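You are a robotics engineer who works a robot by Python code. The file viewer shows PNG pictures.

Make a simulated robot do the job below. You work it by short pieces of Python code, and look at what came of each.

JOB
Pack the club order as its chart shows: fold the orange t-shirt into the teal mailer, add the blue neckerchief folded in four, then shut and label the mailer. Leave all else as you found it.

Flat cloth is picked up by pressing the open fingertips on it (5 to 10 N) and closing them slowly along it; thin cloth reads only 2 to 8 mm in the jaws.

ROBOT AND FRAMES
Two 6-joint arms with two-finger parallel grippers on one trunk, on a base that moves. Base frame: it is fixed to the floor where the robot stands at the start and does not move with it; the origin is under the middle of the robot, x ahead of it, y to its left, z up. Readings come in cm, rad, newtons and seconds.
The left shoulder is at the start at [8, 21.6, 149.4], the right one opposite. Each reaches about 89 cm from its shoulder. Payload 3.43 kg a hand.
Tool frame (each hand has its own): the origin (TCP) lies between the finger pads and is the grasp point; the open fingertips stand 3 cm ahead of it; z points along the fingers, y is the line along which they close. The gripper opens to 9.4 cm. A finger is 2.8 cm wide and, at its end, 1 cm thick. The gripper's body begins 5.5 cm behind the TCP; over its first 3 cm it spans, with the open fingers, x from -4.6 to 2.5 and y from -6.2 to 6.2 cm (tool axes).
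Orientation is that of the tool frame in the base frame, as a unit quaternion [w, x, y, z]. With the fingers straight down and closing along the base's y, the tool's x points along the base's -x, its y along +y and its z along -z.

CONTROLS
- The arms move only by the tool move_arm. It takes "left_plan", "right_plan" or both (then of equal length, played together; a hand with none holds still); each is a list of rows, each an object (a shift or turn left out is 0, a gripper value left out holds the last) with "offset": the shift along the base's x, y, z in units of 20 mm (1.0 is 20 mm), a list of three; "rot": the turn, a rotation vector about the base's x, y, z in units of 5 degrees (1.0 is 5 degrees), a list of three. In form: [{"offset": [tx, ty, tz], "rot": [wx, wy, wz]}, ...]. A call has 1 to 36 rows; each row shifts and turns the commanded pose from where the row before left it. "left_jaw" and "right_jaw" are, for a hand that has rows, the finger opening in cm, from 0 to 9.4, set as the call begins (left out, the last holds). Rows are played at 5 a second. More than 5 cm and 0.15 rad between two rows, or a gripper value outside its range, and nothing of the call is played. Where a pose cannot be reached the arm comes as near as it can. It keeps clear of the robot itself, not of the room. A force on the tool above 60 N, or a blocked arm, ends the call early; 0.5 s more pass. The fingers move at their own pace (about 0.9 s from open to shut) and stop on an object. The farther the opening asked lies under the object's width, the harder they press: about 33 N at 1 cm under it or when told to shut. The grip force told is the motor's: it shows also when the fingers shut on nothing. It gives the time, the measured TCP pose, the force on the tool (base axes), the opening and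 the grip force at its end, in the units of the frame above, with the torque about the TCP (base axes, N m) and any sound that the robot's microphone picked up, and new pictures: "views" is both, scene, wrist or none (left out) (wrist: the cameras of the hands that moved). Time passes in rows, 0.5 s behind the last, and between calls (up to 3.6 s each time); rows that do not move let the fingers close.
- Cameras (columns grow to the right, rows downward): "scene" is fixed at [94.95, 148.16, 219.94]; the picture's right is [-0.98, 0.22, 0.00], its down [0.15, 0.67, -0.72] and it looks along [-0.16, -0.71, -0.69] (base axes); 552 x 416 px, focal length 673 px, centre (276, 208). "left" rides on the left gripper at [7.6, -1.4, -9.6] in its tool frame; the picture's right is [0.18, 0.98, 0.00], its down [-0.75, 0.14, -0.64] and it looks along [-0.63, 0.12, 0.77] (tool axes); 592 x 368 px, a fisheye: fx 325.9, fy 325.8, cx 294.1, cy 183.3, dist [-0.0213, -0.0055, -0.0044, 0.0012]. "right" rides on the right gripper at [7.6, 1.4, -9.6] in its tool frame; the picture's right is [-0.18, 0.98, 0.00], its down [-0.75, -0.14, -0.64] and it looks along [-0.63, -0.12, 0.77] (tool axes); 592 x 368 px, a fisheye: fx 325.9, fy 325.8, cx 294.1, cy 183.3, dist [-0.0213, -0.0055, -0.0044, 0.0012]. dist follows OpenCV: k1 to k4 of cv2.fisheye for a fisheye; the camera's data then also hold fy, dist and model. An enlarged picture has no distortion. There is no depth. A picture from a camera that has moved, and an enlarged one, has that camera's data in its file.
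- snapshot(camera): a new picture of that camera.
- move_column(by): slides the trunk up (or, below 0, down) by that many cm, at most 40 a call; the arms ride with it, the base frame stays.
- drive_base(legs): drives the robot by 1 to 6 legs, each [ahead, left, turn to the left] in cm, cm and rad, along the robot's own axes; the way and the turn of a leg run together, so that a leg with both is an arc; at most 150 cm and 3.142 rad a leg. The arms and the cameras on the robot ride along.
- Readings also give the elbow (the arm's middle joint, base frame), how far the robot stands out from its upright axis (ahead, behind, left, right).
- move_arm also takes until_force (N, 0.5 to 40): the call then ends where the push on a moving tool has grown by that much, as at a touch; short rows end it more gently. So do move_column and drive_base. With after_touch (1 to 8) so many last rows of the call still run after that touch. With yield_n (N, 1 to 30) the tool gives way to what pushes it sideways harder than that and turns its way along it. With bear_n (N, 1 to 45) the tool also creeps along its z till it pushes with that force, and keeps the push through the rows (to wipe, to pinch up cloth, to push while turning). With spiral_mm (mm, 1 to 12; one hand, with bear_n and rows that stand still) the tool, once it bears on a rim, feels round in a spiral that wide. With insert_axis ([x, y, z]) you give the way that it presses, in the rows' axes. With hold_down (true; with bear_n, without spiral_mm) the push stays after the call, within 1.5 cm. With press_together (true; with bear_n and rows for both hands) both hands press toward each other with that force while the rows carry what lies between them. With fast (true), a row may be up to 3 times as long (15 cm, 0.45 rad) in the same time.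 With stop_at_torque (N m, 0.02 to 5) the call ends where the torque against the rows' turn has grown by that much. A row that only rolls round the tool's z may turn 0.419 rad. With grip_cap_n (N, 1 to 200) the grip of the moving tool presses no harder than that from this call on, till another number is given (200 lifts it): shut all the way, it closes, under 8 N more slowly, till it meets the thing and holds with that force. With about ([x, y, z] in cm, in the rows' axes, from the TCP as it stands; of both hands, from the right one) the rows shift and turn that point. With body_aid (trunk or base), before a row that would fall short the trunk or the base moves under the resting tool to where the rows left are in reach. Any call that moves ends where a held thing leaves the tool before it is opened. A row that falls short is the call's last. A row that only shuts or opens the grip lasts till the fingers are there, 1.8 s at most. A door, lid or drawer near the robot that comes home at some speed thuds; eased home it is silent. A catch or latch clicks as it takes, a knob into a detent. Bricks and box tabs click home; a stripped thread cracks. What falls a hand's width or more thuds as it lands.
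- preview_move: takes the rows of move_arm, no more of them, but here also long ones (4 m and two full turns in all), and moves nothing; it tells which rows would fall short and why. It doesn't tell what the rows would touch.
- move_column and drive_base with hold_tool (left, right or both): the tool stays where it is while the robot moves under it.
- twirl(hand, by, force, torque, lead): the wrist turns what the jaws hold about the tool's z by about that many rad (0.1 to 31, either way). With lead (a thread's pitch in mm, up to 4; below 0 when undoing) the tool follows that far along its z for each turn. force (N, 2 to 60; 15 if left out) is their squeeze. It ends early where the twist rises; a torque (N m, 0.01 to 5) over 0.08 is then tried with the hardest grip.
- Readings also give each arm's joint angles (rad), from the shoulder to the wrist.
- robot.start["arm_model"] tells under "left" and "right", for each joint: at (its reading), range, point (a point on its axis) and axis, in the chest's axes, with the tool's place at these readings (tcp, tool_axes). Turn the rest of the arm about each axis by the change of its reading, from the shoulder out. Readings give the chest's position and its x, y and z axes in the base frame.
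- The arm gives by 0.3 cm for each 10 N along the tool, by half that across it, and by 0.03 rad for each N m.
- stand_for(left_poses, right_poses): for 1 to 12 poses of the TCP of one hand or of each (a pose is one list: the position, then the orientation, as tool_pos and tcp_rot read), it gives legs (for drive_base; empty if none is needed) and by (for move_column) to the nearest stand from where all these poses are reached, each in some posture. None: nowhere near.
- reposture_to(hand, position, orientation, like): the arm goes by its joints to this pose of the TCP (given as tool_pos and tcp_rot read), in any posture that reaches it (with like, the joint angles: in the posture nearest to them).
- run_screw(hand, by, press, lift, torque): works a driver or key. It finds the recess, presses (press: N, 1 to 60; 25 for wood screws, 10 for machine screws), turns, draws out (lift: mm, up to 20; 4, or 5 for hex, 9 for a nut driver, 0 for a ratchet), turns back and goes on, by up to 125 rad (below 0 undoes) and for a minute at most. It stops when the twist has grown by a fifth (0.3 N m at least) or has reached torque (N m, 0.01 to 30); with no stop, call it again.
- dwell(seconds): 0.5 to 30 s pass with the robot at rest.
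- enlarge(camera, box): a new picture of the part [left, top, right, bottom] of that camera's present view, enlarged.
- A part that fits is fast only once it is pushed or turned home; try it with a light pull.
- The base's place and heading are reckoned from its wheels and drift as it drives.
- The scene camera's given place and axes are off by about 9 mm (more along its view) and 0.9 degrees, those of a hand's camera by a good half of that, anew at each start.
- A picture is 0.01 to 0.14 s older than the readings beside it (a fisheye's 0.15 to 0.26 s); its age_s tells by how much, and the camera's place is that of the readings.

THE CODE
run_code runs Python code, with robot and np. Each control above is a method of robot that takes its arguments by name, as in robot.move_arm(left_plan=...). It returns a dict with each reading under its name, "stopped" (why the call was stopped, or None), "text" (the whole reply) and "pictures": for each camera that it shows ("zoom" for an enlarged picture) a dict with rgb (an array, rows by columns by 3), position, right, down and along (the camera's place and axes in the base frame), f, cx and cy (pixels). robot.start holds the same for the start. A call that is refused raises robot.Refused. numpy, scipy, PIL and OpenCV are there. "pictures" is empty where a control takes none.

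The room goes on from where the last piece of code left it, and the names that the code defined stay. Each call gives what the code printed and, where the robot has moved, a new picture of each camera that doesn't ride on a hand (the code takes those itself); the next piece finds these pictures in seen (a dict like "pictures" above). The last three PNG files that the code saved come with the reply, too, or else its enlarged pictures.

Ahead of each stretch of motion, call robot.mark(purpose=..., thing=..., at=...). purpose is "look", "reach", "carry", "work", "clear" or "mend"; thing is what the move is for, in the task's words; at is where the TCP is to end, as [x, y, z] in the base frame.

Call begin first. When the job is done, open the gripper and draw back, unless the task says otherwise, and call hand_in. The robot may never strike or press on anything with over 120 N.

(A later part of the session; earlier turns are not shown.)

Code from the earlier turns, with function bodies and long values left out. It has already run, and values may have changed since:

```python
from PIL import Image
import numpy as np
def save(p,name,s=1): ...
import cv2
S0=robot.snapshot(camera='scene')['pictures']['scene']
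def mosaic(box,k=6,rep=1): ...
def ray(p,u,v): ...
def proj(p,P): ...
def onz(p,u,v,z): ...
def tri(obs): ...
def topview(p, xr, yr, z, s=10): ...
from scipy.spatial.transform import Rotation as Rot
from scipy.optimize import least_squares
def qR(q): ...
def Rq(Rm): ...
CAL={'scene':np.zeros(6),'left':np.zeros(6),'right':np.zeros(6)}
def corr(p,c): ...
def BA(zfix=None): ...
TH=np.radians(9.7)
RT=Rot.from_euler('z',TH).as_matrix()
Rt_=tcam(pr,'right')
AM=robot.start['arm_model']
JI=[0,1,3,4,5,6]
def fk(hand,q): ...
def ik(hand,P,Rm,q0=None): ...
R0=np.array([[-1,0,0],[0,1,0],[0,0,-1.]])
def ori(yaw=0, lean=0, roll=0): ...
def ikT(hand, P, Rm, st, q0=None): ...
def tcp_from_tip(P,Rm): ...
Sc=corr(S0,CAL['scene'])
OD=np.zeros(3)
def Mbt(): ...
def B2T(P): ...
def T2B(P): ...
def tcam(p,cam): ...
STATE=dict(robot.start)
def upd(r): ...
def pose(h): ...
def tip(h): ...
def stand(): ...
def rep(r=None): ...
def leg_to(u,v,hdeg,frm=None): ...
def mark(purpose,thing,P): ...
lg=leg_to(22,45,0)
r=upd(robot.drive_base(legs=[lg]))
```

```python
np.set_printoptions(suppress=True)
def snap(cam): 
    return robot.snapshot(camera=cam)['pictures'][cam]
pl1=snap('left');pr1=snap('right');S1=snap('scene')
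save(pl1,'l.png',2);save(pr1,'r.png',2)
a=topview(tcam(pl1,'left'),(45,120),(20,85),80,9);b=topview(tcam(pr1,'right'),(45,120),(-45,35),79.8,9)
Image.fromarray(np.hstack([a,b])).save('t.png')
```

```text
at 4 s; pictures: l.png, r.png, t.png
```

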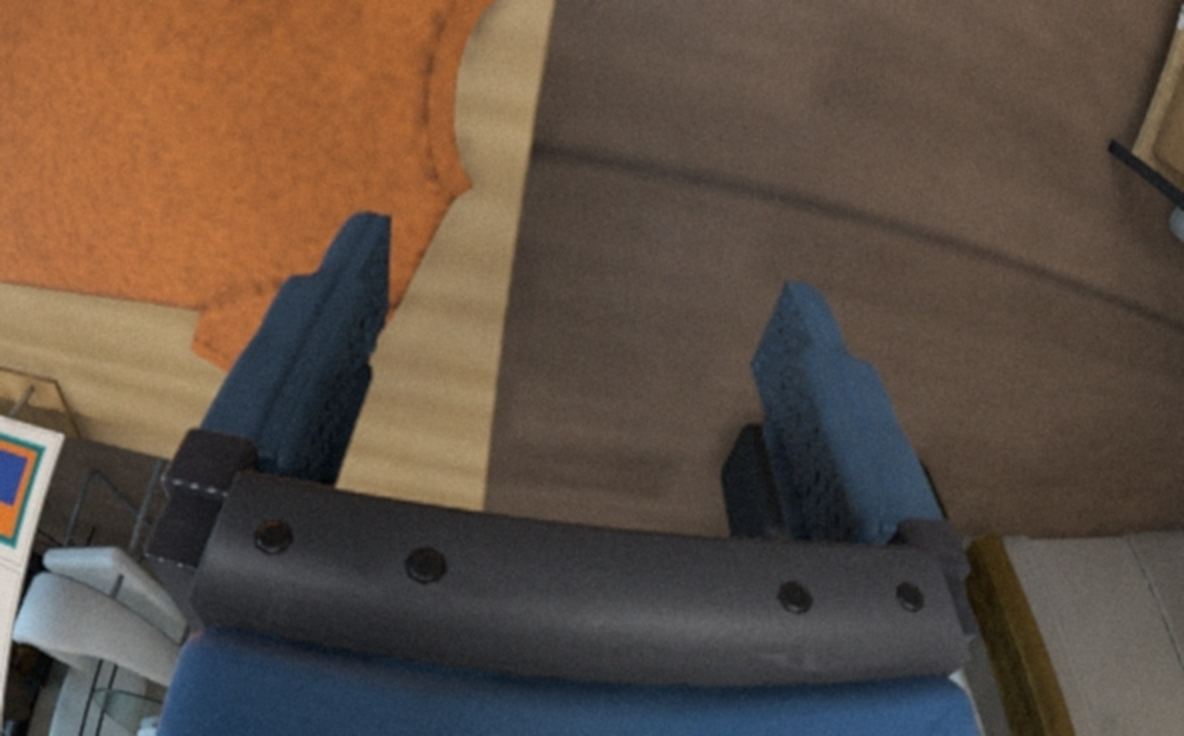

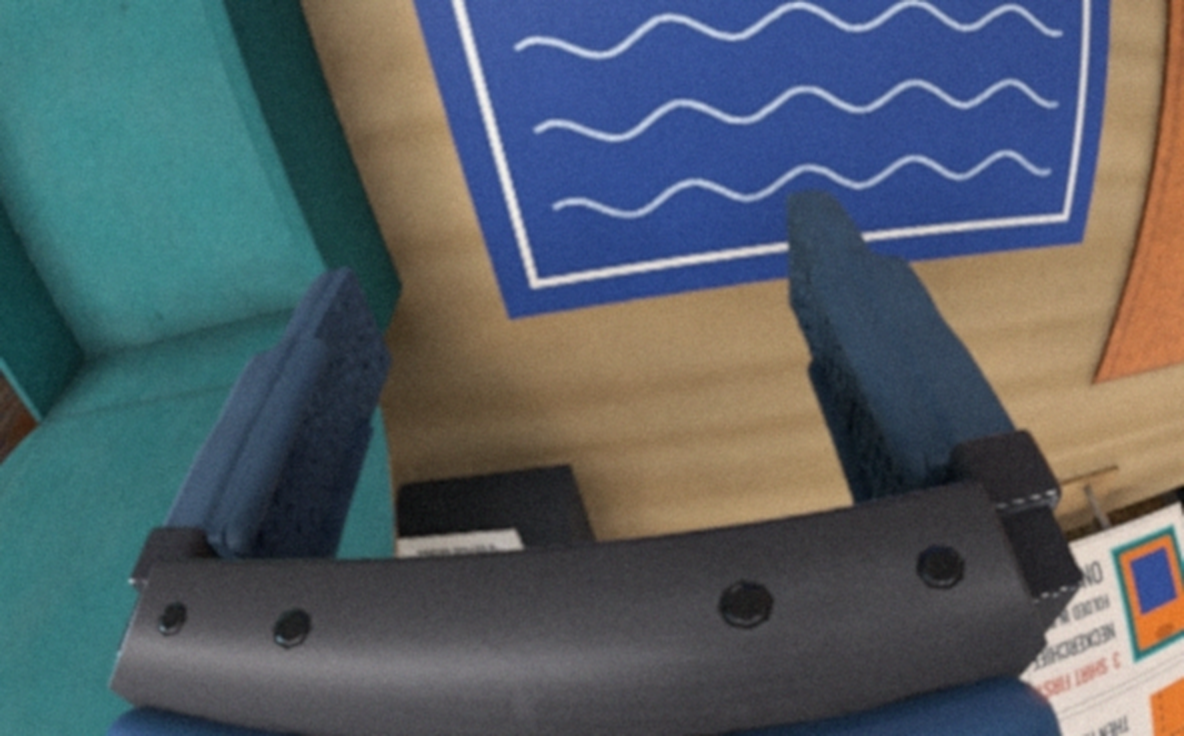

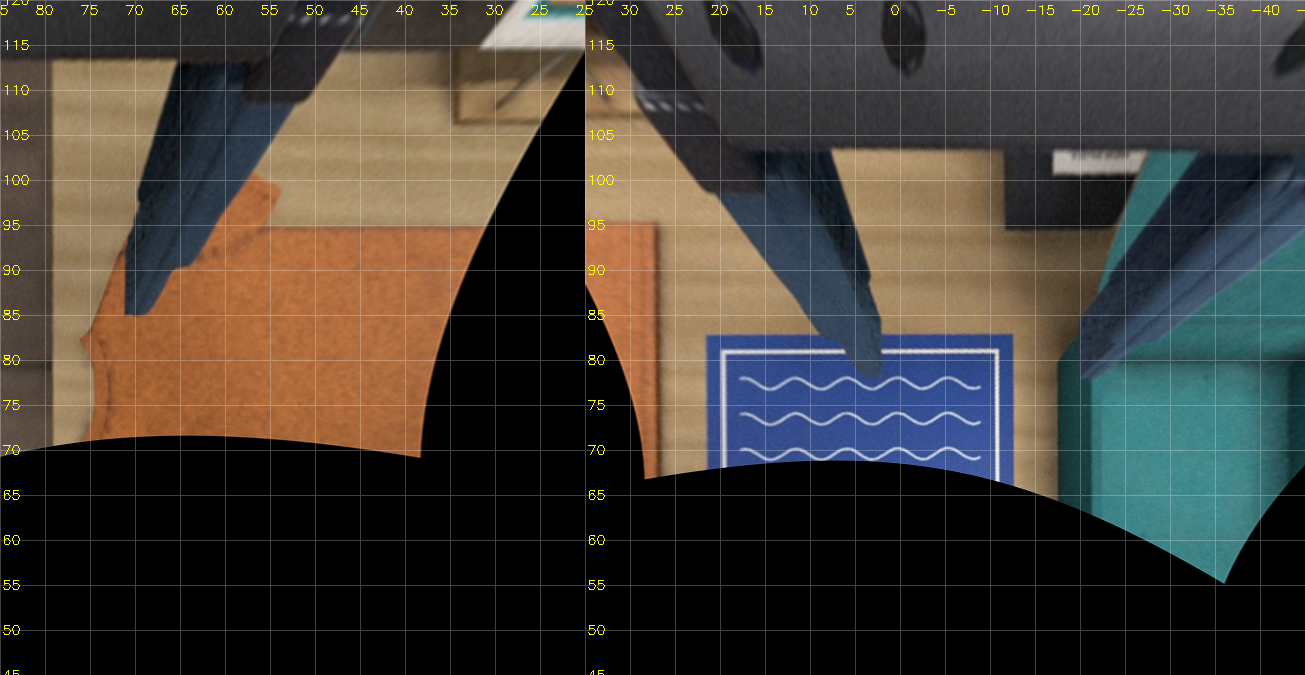

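```python
from scipy.spatial.transform import Slerp
from scipy.interpolate import PchipInterpolator
def ease(n,e=True):
    t=np.arange(1,n+1)/n
    if not e or n<3:return t
    return 0.35*t+0.65*(3*t**2-2*t**3)
def curve(h,wps,n,e=True,start=None,knots=None):
    # wps: list of (tip position, R) in table axes; returns n (tip,R) along a smooth curve from the present pose
    P0,R0_=(tip(h),pose(h)[1]) if start is None else start
    Ps=np.array([P0]+[np.array(w[0],float) for w in wps]);Rs=Rot.from_matrix([R0_]+[w[1] for w in wps])
    if knots is None:
        d=np.linalg.norm(np.diff(Ps,axis=0),axis=1)+np.array([(Rs[i+1]*Rs[i].inv()).magnitude() for i in range(len(wps))])*10+1e-3
        s=np.r_[0,np.cumsum(d)];s/=s[-1]
    else: s=np.r_[0,knots]
    t=np.clip(ease(n,e),0,1)
    pp=PchipInterpolator(s,Ps)(t);rr=Slerp(s,Rs)(t).as_matrix()
    return list(zip(pp,rr))
def rows(h,path,start=None):
    P,Rm=pose(h) if start is None else start;out=[]
    for T,Rn in path:
        Pn=T-3*Rn[:,2]
        d=(Pn-P)@Mbt();w=Rot.from_matrix(Rn@Rm.T).as_rotvec()@Mbt()
        out.append({'offset':[float(x) for x in d/2],'rot':[float(x) for x in np.degrees(w)/5]})
        P,Rm=Pn,Rn
    return out
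def chk(h,path,st=None,q0=None):
    st=stand() if st is None else st;q=STATE[h+'_joint angles'] if q0 is None else q0;E=[];M=[];Z=[];out=[]
    for T,Rn in path:
        q,e,mg,pts=ikT(h,T-3*Rn[:,2],Rn,st,q);E.append(e);M.append(mg);Z.append(pts[3][2]);out.append((q,pts))
    rw=rows(h,path)
    print(h,'n',len(path),'maxerr %.2f minmargin %.2f min elbow z %.0f'%(max(E),min(M),min(Z)),'maxstep %.1f cm %.3f rad'%(max(np.linalg.norm(r['offset'])*2 for r in rw),max(np.radians(np.linalg.norm(r['rot'])*5) for r in rw)))
    return out
def go(left=None,right=None,**kw):
    if left is not None:kw['left_plan']=rows('left',left)
    if right is not None:kw['right_plan']=rows('right',right)
    r=upd(robot.move_arm(**kw));rep(r);return r
def still(n): return [{'offset':[0,0,0],'rot':[0,0,0]} for _ in range(n)]
D=ori()
a=curve('left',[((52.4,61.6,94),D)],11);b=curve('right',[((59.7,29.6,94),D)],11)
chk('left',a);chk('right',b)
mark('reach','orange t-shirt',(52.4,61.6,83))
r=go(a,b,left_jaw=4.6,right_jaw=4.6)
r=upd(robot.move_column(by=-9.5));rep(r)
pl2=snap('left');pr2=snap('right')
save(pl2,'l.png',2);save(pr2,'r.png',2)
a=topview(tcam(pl2,'left'),(42,100),(45,85),80,12);b=topview(tcam(pr2,'right'),(42,100),(5,50),80,12)
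Image.fromarray(np.hstack([a,b])).save('t.png')
```

```text
left n 11 maxerr 0.00 minmargin 0.02 min elbow z 113 maxstep 3.7 cm 0.000 rad
right n 11 maxerr 0.00 minmargin 0.17 min elbow z 113 maxstep 4.6 cm 0.000 rad
stopped: None | t 6.2 | sound []
left tip [52.34 61.45 94.09] z [ 0.  0. -1.] y [0. 1. 0.] F [0.5 0.6 0.7] w 4.62 gf 0.1
right tip [59.63 29.45 93.99] z [-0. -0. -1.] y [ 0.  1. -0.] F [-3.1  0.4  1. ] w 4.61 gf 0.1
stand [ 21.75  44.83  -0.19 149.39]
stopped: None | t 7.9 | sound []
left tip [52.35 61.49 84.65] z [ 0.  0. -1.] y [0. 1. 0.] F [ 0.3  0.6 -0.5] w 4.62 gf 0.0
right tip [59.63 29.44 84.54] z [-0. -0. -1.] y [ 0.  1. -0.] F [-1.   1.6  1.4] w 4.61 gf 0.0
stand [ 21.76  44.82  -0.19 139.94]
at 8 s; pictures: scene, l.png, r.png, t.png
```

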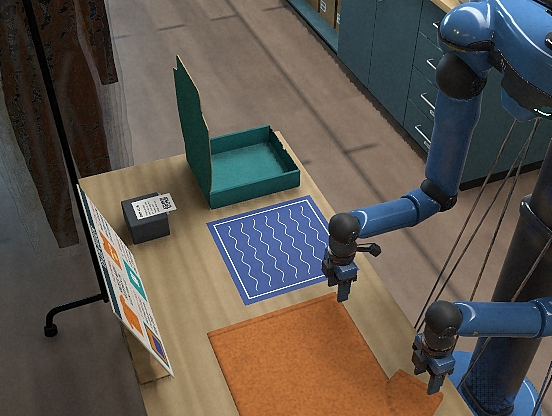

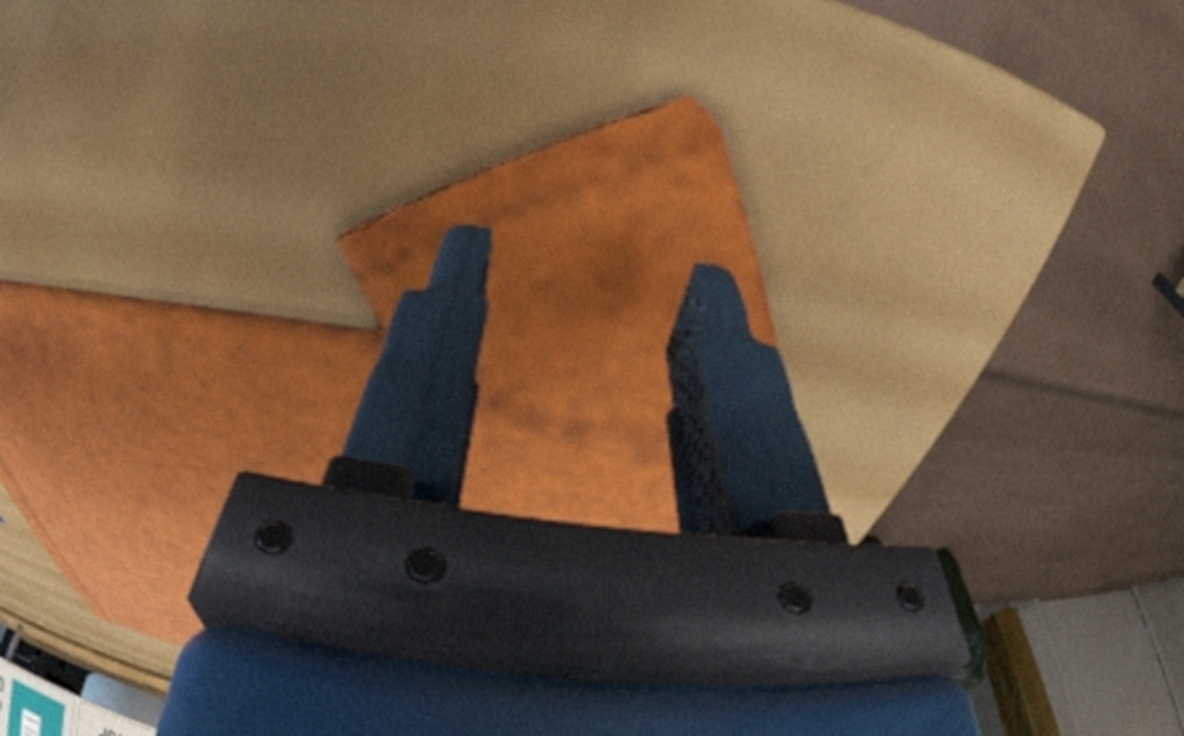

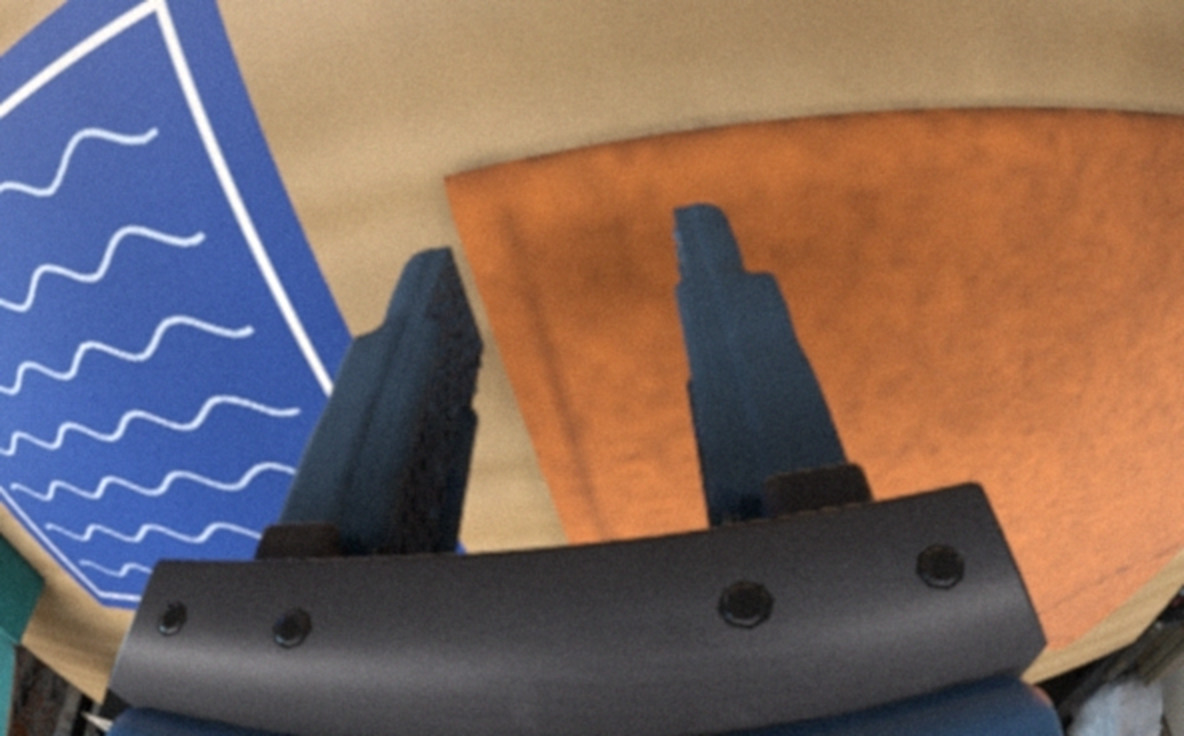

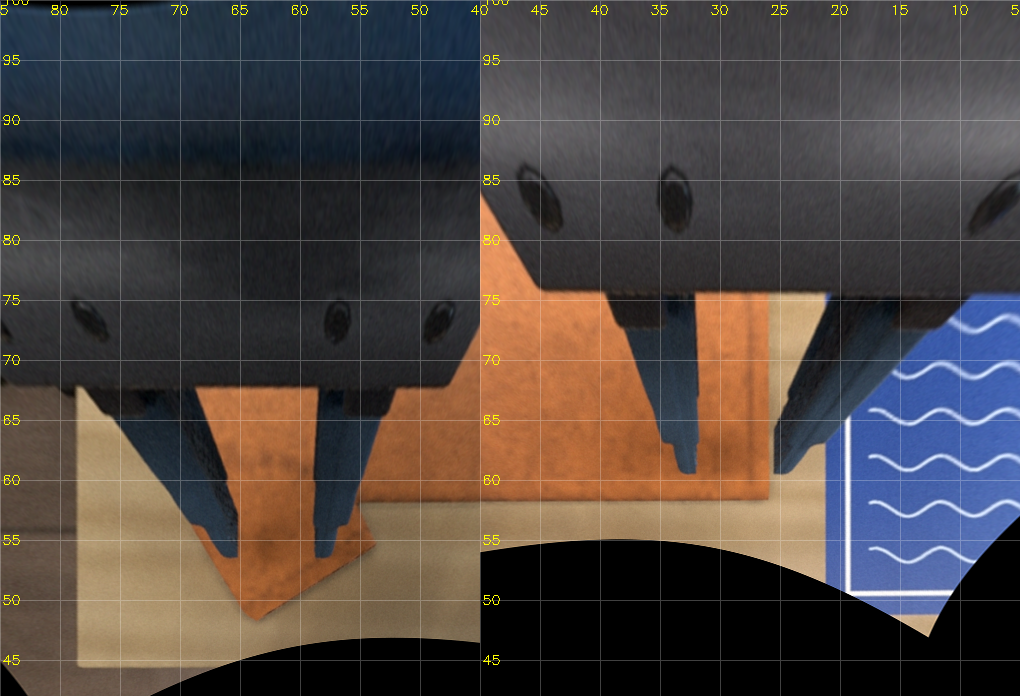

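```python
a=curve('left',[((52.3,61.3,81.0),D)],3);b=curve('right',[((59.5,29.4,81.0),D)],3)
r=go(a,b)
r=upd(robot.move_arm(left_plan=still(2),right_plan=still(2),bear_n=7));print(r['text']);rep(r)
```

```text
stopped: None | t 8.9 | sound []
left tip [52.23 61.33 80.89] z [ 0.  0. -1.] y [0. 1. 0.] F [ 0.1 -0.3  1.7] w 4.62 gf 0.1
right tip [59.5  29.4  80.97] z [-0. -0. -1.] y [ 0.  1. -0.] F [-0.4  1.7  0.8] w 4.61 gf 0.0
stand [ 21.75  44.83  -0.19 139.94]
clock: 9.6
left_tool_pos: [41.16, 69.23, 83.66]
left_tcp_rot: [0.0, -0.084, 0.996, 0.001]
left_force: [0.3, -0.2, 1.6]
left_mean force: [0.24, -0.24, 1.56]
left_ft_torque: [-0.03, 0.22, 0.0]
left_grip_width: 4.62
left_grip_force: 0.1
left_joint angles: [-0.22, -0.353, 0.0, 2.025, -0.002, -1.672, 0.22]
left_elbow: [9.2, 70.8, 104.7]
right_tool_pos: [53.69, 39.01, 83.59]
right_tcp_rot: [-0.001, -0.084, 0.996, -0.001]
right_force: [-2.1, 2.2, 2.8]
right_mean force: [-1.4, 1.73, 1.22]
right_ft_torque: [-0.32, -0.31, 0.09]
right_grip_width: 4.61
right_grip_force: 0.0
right_joint angles: [-0.209, -0.145, 0.0, 1.85, -0.002, -1.705, 0.209]
right_elbow: [24.0, 27.3, 103.6]
left joints allow a turn about the tool's z of: [3.142, -2.793]
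right joints allow a turn about the tool's z of: [2.793, -3.142]
trunk travel left (down, up): [-73.0, 11.0]
robot x, y, heading: [13.89, 47.85, 0.166]
stands out: [42.0, 40.0, 33.0, 36.0]
chest position: [13.98, 47.77, 139.94]
chest axes: [[0.9859, 0.1676, -0.0001], [-0.1676, 0.9859, 0.0], [0.0001, 0.0, 1.0]]
stopped: None | t 9.6 | sound []
left tip [52.24 61.31 80.66] z [ 0.  0. -1.] y [0. 1. 0.] F [ 0.3 -0.2  1.6] w 4.62 gf 0.1
right tip [59.49 29.4  80.59] z [-0. -0. -1.] y [ 0.  1. -0.] F [-1.7  2.5  2.8] w 4.61 gf 0.0
stand [ 21.75  44.83  -0.19 139.94]
at 10 s; pictures: scene
```

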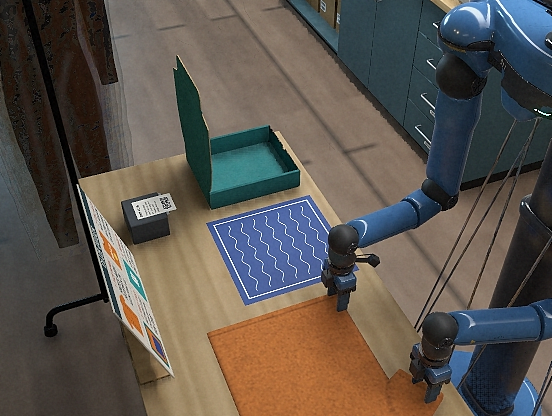

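```python
r=upd(robot.move_arm(left_plan=still(7),right_plan=still(7),bear_n=8));rep(r);print(r['left_mean force'],r['right_mean force'])
```

```text
stopped: None | t 11.1 | sound []
left tip [52.24 61.3  80.25] z [ 0.  0. -1.] y [0. 1. 0.] F [0.  0.2 6.7] w 4.62 gf 0.1
right tip [59.52 29.39 80.22] z [ 0. -0. -1.] y [ 0.  1. -0.] F [-3.8  1.3  9.5] w 4.61 gf 0.1
stand [ 21.75  44.83  -0.19 139.96]
[0.07, -0.17, 3.73] [-2.61, 0.86, 3.85]
at 11 s; pictures: scene
```

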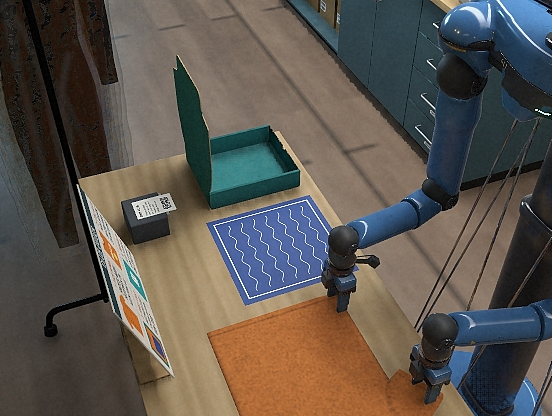

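```python
r=upd(robot.move_arm(left_plan=still(8),right_plan=still(8),bear_n=7,left_jaw=0,right_jaw=0,grip_cap_n=25));rep(r)
def hands(name='h.png',s=1.5):
    a=snap('left');b=snap('right')
    im=np.vstack([a['rgb'],b['rgb']]);Image.fromarray(cv2.resize(im,None,fx=s,fy=s,interpolation=cv2.INTER_CUBIC)).save(name)
    return a,b
pa,pb=hands()
Image.fromarray(mosaic([300,270,470,416],5)).save('m.png')
```

```text
stopped: None | t 14.6 | sound []
left tip [52.31 61.27 80.27] z [ 0.  0. -1.] y [0. 1. 0.] F [-0.4 -0.1  4.9] w 0.37 gf 27.5
right tip [59.53 29.43 80.24] z [ 0.  0. -1.] y [0. 1. 0.] F [-0.2  3.5  7. ] w 0.35 gf 23.4
stand [ 21.75  44.83  -0.19 139.94]
at 15 s; pictures: scene, h.png, m.png
```

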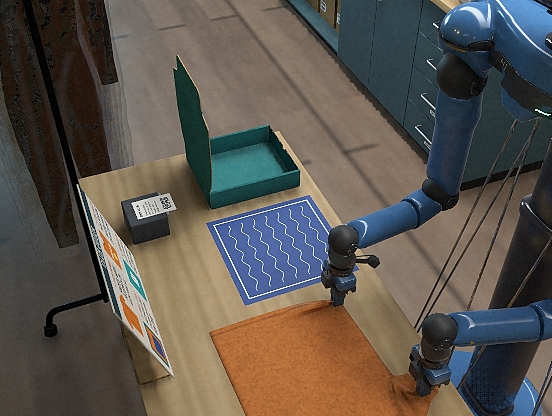

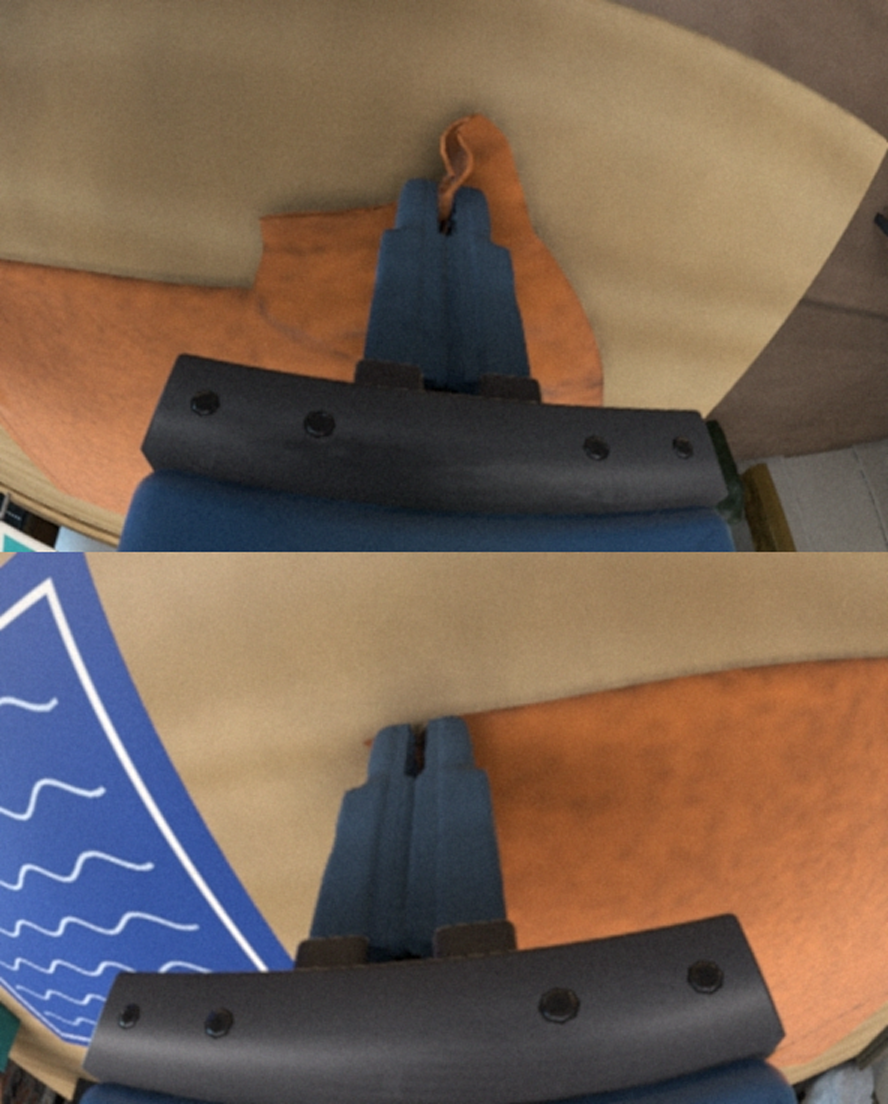

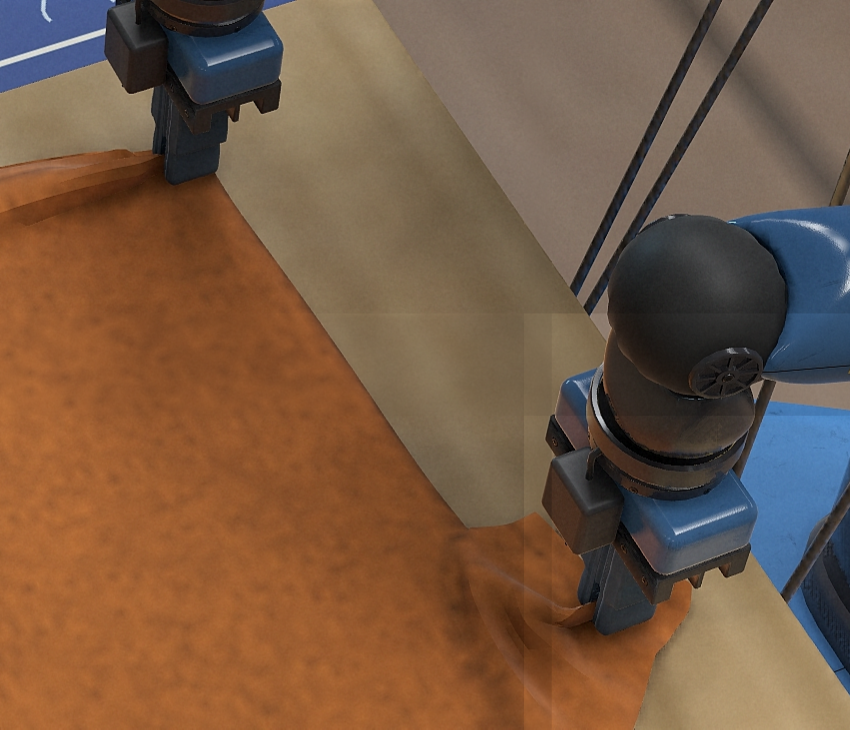

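```python
def scene_hi(box=(195,185,480,416),k=3):
    m=mosaic(list(box),k)
    p=dict(S0);p['rgb']=m;p['f']=673.4*k;p['cx']=(276-box[0])*k;p['cy']=(208-box[1])*k
    return tcam(p,'scene')
def stop(name='t.png',ur=(45,108),vr=(15,80),z=80.2,s=14):
    Sh=scene_hi();Image.fromarray(topview(Sh,ur,vr,z,s)).save(name);return Sh
Sh=stop()
a=topview(tcam(pa,'left'),(42,100),(35,85),80.2,12);b=topview(tcam(pb,'right'),(42,100),(15,65),80.2,12)
Image.fromarray(np.hstack([a,b])).save('t2.png')
```

```text
at 15 s; pictures: t.png, t2.png
```

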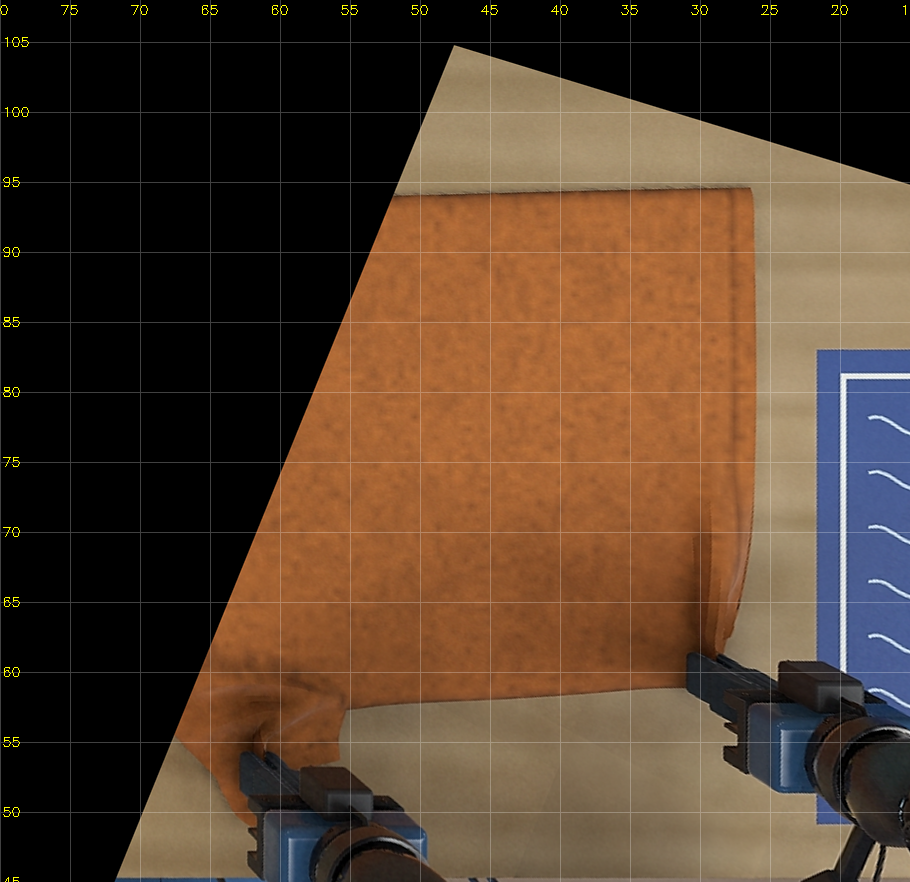

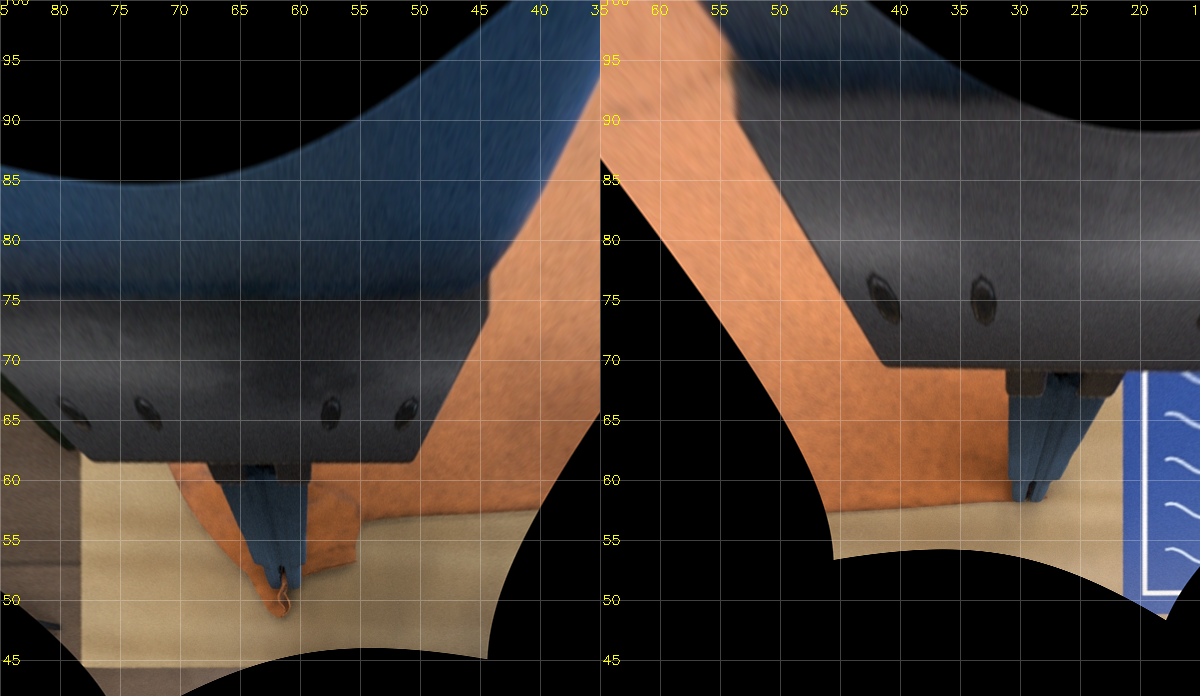

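```python
def arc(h,end,H,R1,n,R0_=None,pw=1.0):
    P0=tip(h);Ra=pose(h)[1] if R0_ is None else R0_;end=np.array(end,float)
    sl=Slerp([0,1],Rot.from_matrix([Ra,R1]));out=[]
    for t in ease(n):
        s=(1-np.cos(np.pi*t))/2*0.6+0.4*t
        P=P0+(end-P0)*s;P[2]+=H*np.sin(np.pi*t)**pw
        out.append((P,sl(t).as_matrix()))
    return out
a=arc('left',(77.3,61.3,82.0),8.8,ori(0,-18),16);b=arc('right',(70.8,29.2,81.9),4.0,ori(0,-20),16)
chk('left',a);chk('right',b)
pv=robot.preview_move(left_plan=rows('left',a),right_plan=rows('right',b));print(pv['text'])
```

```text
left n 16 maxerr 2.16 minmargin 0.00 min elbow z 104 maxstep 2.9 cm 0.026 rad
right n 16 maxerr 0.00 minmargin 0.02 min elbow z 104 maxstep 1.4 cm 0.029 rad
left hand would fall short: row 6, 7, 8 (row 6: joint 5 at its end (1 is at the shoulder); short by 1.0 cm and 0.017 rad; another posture of the arm reaches the last pose; with body_aid the robot looks for a place from which the rows are in reach)
at 15 s; pictures: scene
```

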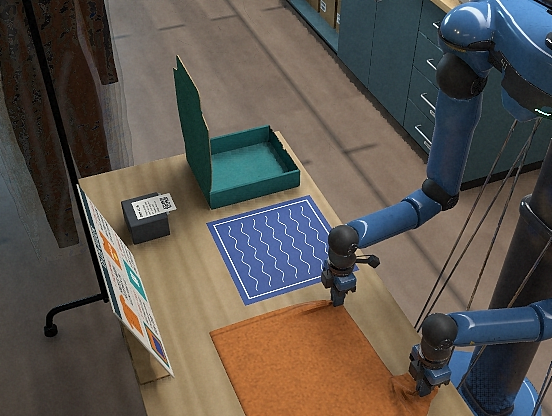

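```python
def arc(h,end,H,R1,n,R0_=None,pw=1.0,rp=1.0,start=None):
    P0=tip(h) if start is None else np.array(start,float);Ra=pose(h)[1] if R0_ is None else R0_;end=np.array(end,float)
    sl=Slerp([0,1],Rot.from_matrix([Ra,R1]));out=[]
    for t in np.clip(ease(n),0,1):
        s=(1-np.cos(np.pi*t))/2*0.6+0.4*t
        P=P0+(end-P0)*s;P[2]+=H*max(np.sin(np.pi*t),0)**pw
        out.append((P,sl(t**rp).as_matrix()))
    return out
a=arc('left',(77.3,61.3,82.0),8.5,ori(0,-18),16,rp=3.5);b=arc('right',(70.8,29.2,81.9),4.0,ori(0,-18),16,rp=2)
chk('left',a);chk('right',b)
pv=robot.preview_move(left_plan=rows('left',a),right_plan=rows('right',b));print(pv['text'])
if 'short' not in pv['text']:
    mark('work','orange t-shirt',(78,61.3,85))
    r=go(a,b)
    pa,pb=hands()
    Sh=stop()
    Image.fromarray(mosaic([230,270,420,416],5)).save('m.png')
```

```text
left n 16 maxerr 0.00 minmargin 0.00 min elbow z 104 maxstep 2.8 cm 0.046 rad
right n 16 maxerr 0.00 minmargin 0.08 min elbow z 104 maxstep 1.3 cm 0.035 rad
every row is in reach
stopped: None | t 18.4 | sound []
left tip [77.32 61.32 81.7 ] z [-0.31 -0.   -0.95] y [-0.  1. -0.] F [-1.3 -1.5  0.5] w 0.37 gf 27.5
right tip [70.79 29.23 81.64] z [-0.31 -0.   -0.95] y [ 0.  1. -0.] F [-1.2  3.8  1.7] w 0.34 gf 23.4
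stand [ 21.75  44.83  -0.19 139.94]
at 18 s; pictures: scene, h.png, t.png, m.png
```

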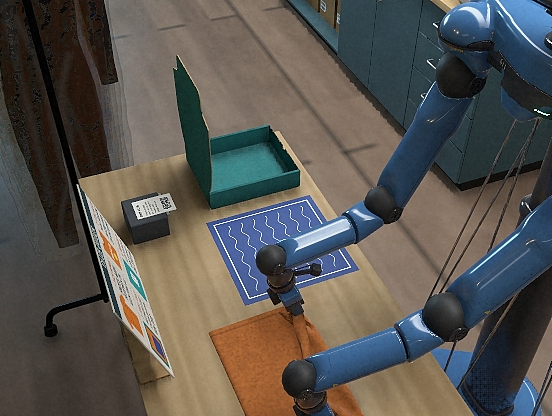

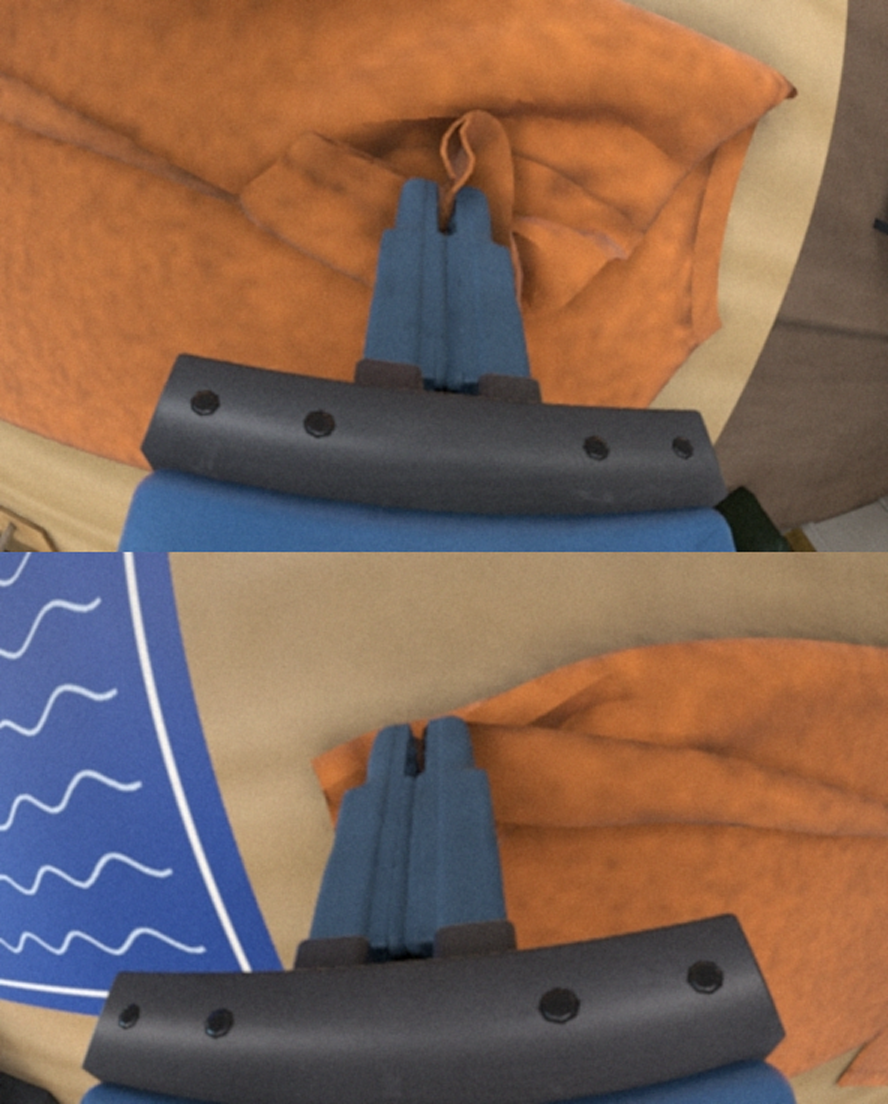

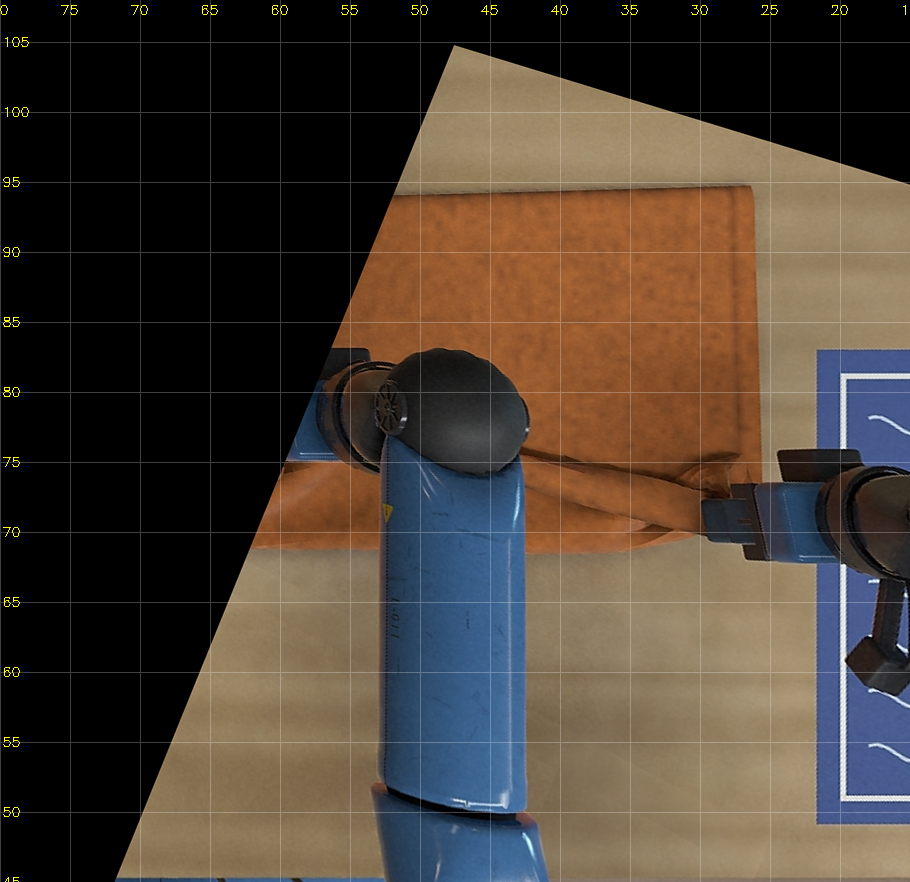

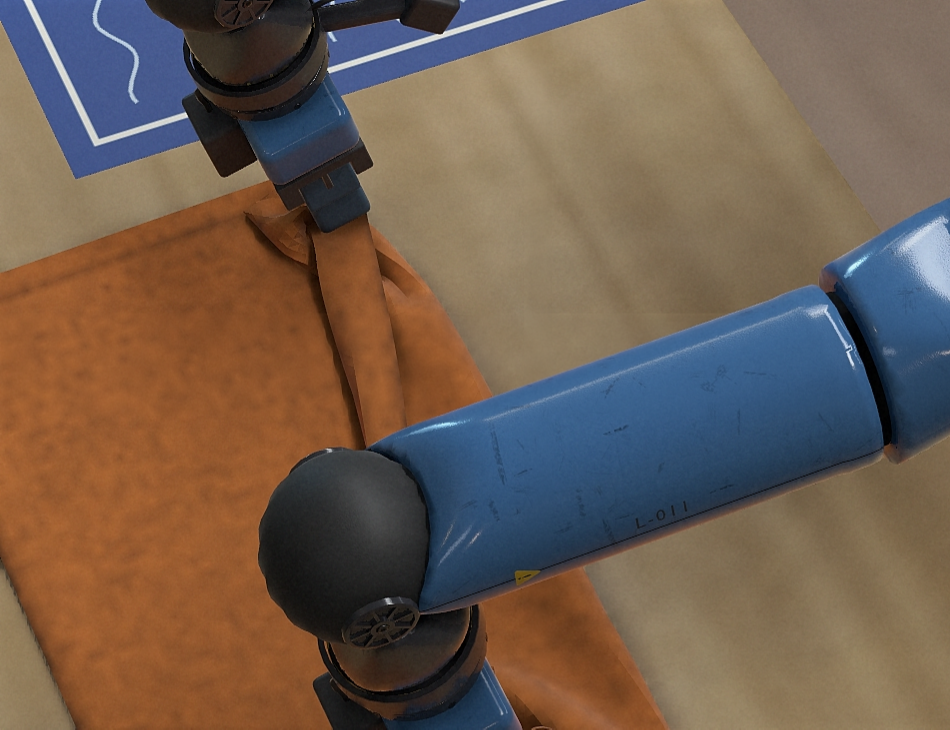

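```python
a=topview(tcam(pa,'left'),(58,100),(40,82),80.7,16);b=topview(tcam(pb,'right'),(58,100),(18,60),80.7,16)
Image.fromarray(np.hstack([a,b])).save('t2.png')
def zoom(cam,box,name=None,s=2):
    z=robot.enlarge(camera=cam,box=list(box))['pictures']['zoom']
    if name:save(z,name,s)
    return z
z=zoom('left',(100,0,560,300),'z1.png');z=zoom('scene',(265,295,335,345),'z2.png')
```

```text
at 18 s; pictures: t2.png, z1.png, z2.png
```

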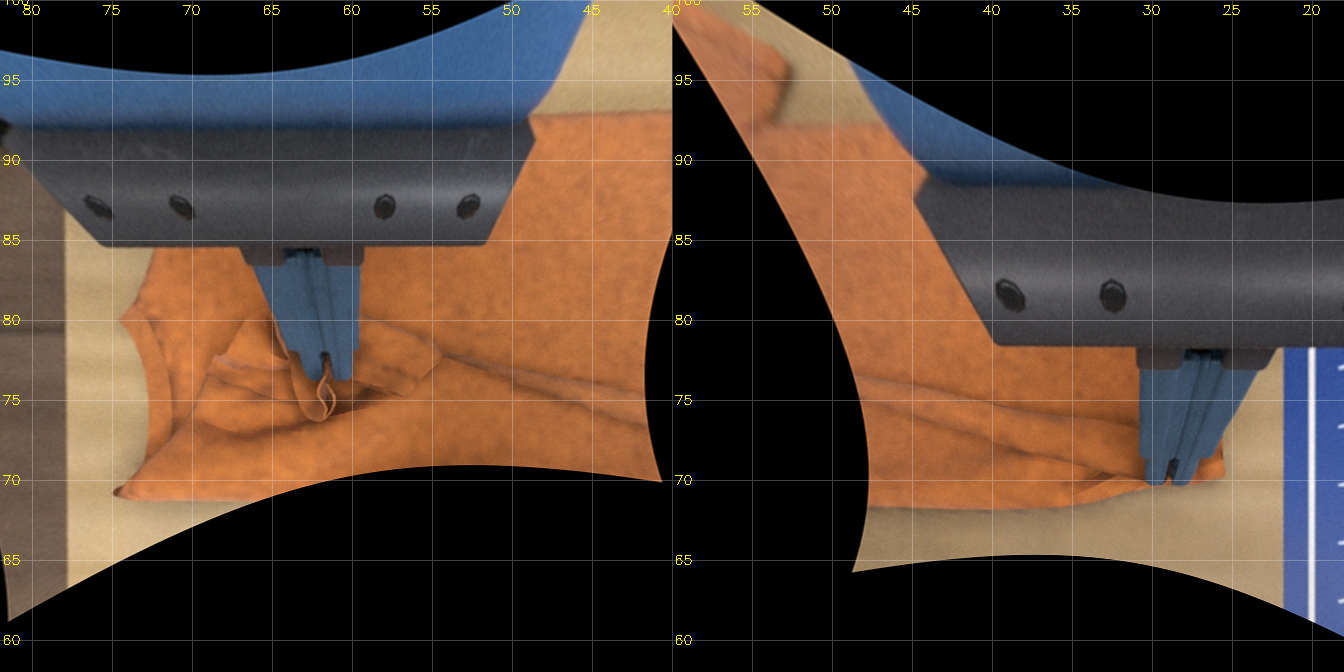

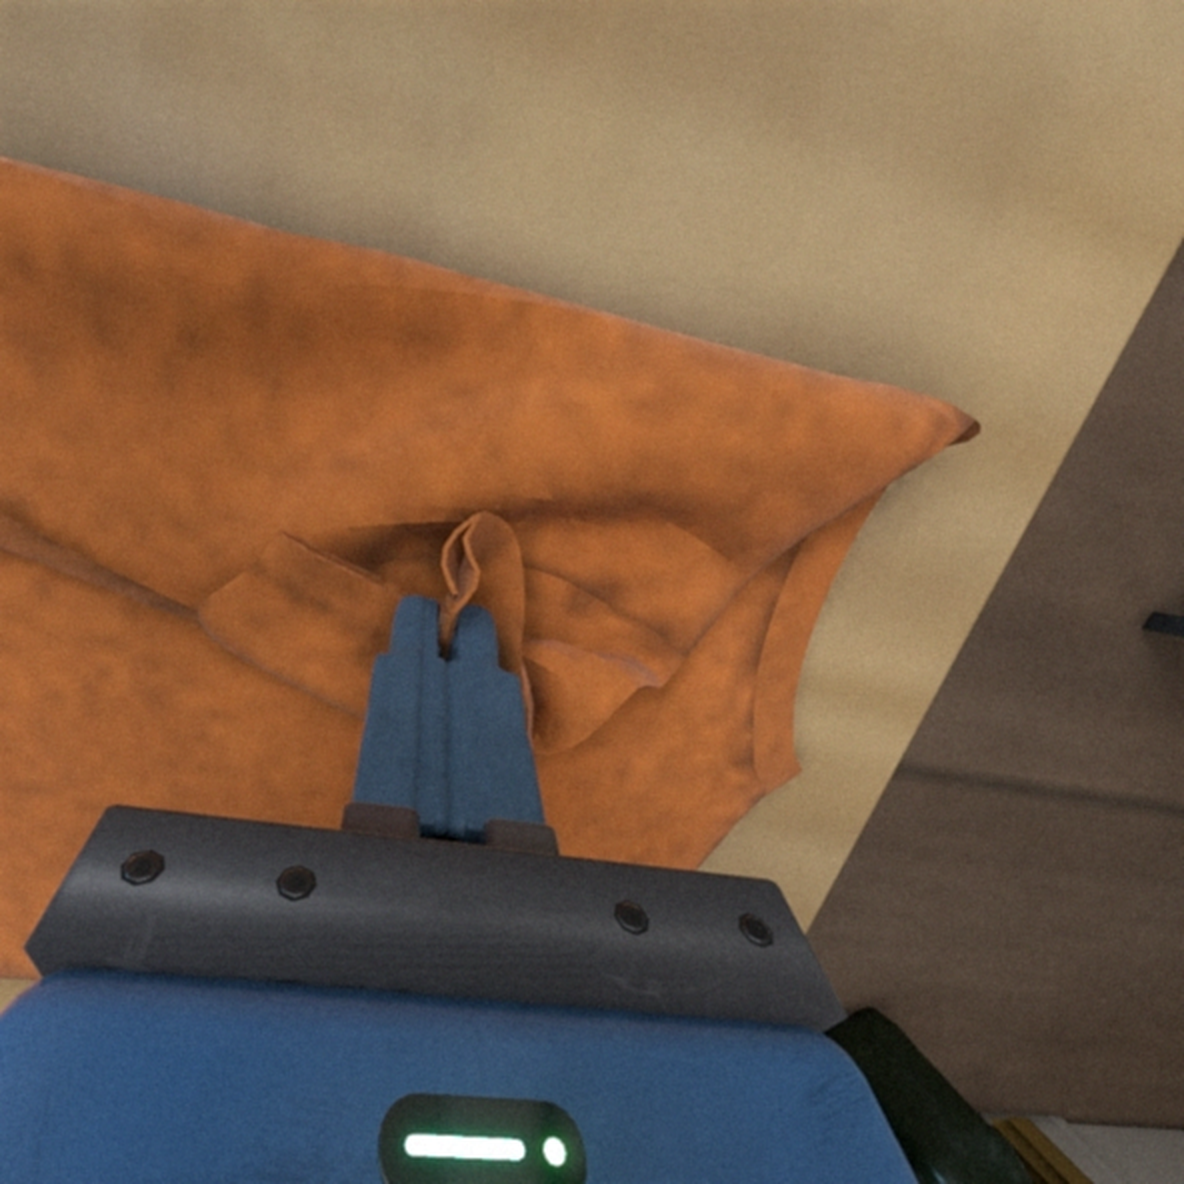

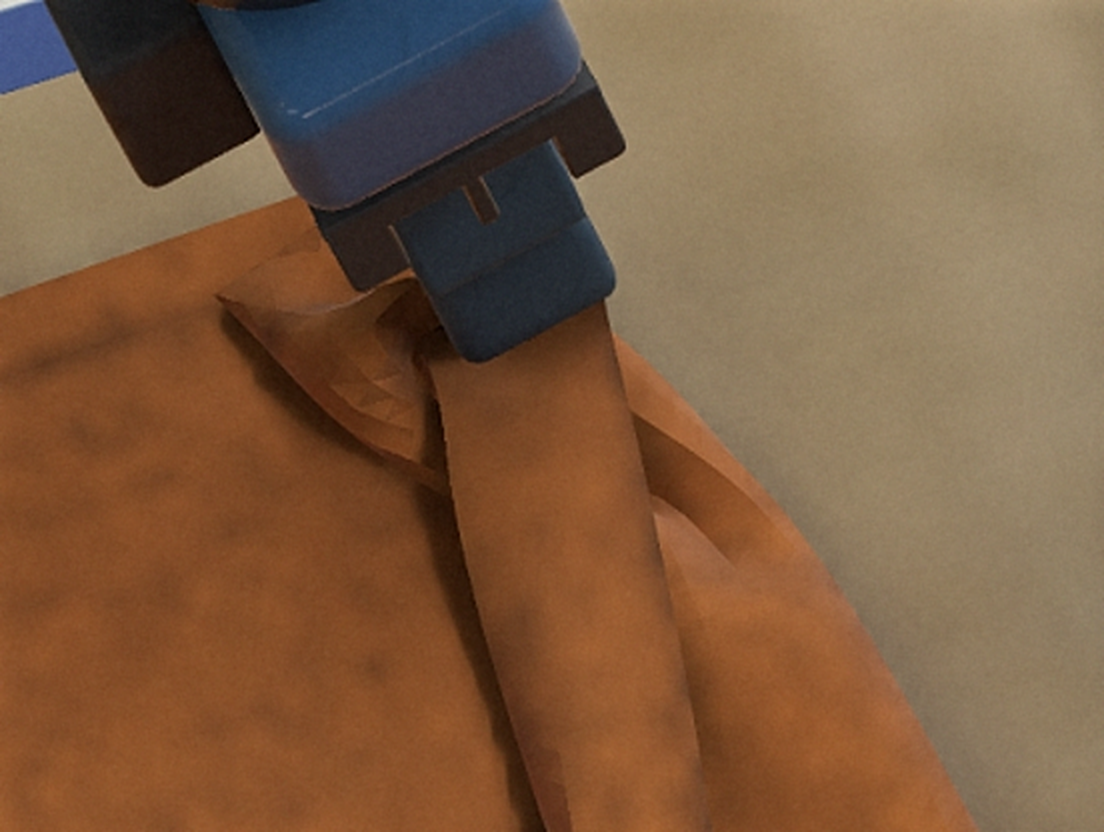

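```python
a=arc('left',(52.3,61.3,81.3),8.0,D,13,rp=0.35)
b=arc('right',(59.0,29.4,81.2),3.8,D,13,rp=0.6)
a+=curve('left',[((49.8,61.3,80.42),D)],4,start=a[-1]);b+=curve('right',[((55.6,29.4,80.40),D)],4,start=b[-1])
chk('left',a);chk('right',b)
pv=robot.preview_move(left_plan=rows('left',a),right_plan=rows('right',b));print(pv['text'])
if 'short' not in pv['text']:
    mark('mend','orange t-shirt',(49.8,61.3,83.4))
    r=go(a,b)
    r=upd(robot.move_arm(left_plan=still(4),right_plan=still(4),left_jaw=4.2,right_jaw=4.2));rep(r)
    pa,pb=hands()
    Sh=stop()
```

```text
left n 17 maxerr 0.46 minmargin 0.00 min elbow z 104 maxstep 3.5 cm 0.101 rad
right n 17 maxerr 0.00 minmargin 0.07 min elbow z 104 maxstep 1.7 cm 0.044 rad
left hand would fall short: row 6 (row 6: joint 5 at its end (1 is at the shoulder); short by 1.2 cm and 0.0 rad; another posture of the arm reaches the last pose; with body_aid the robot looks for a place from which the rows are in reach)
at 18 s; pictures: scene
```

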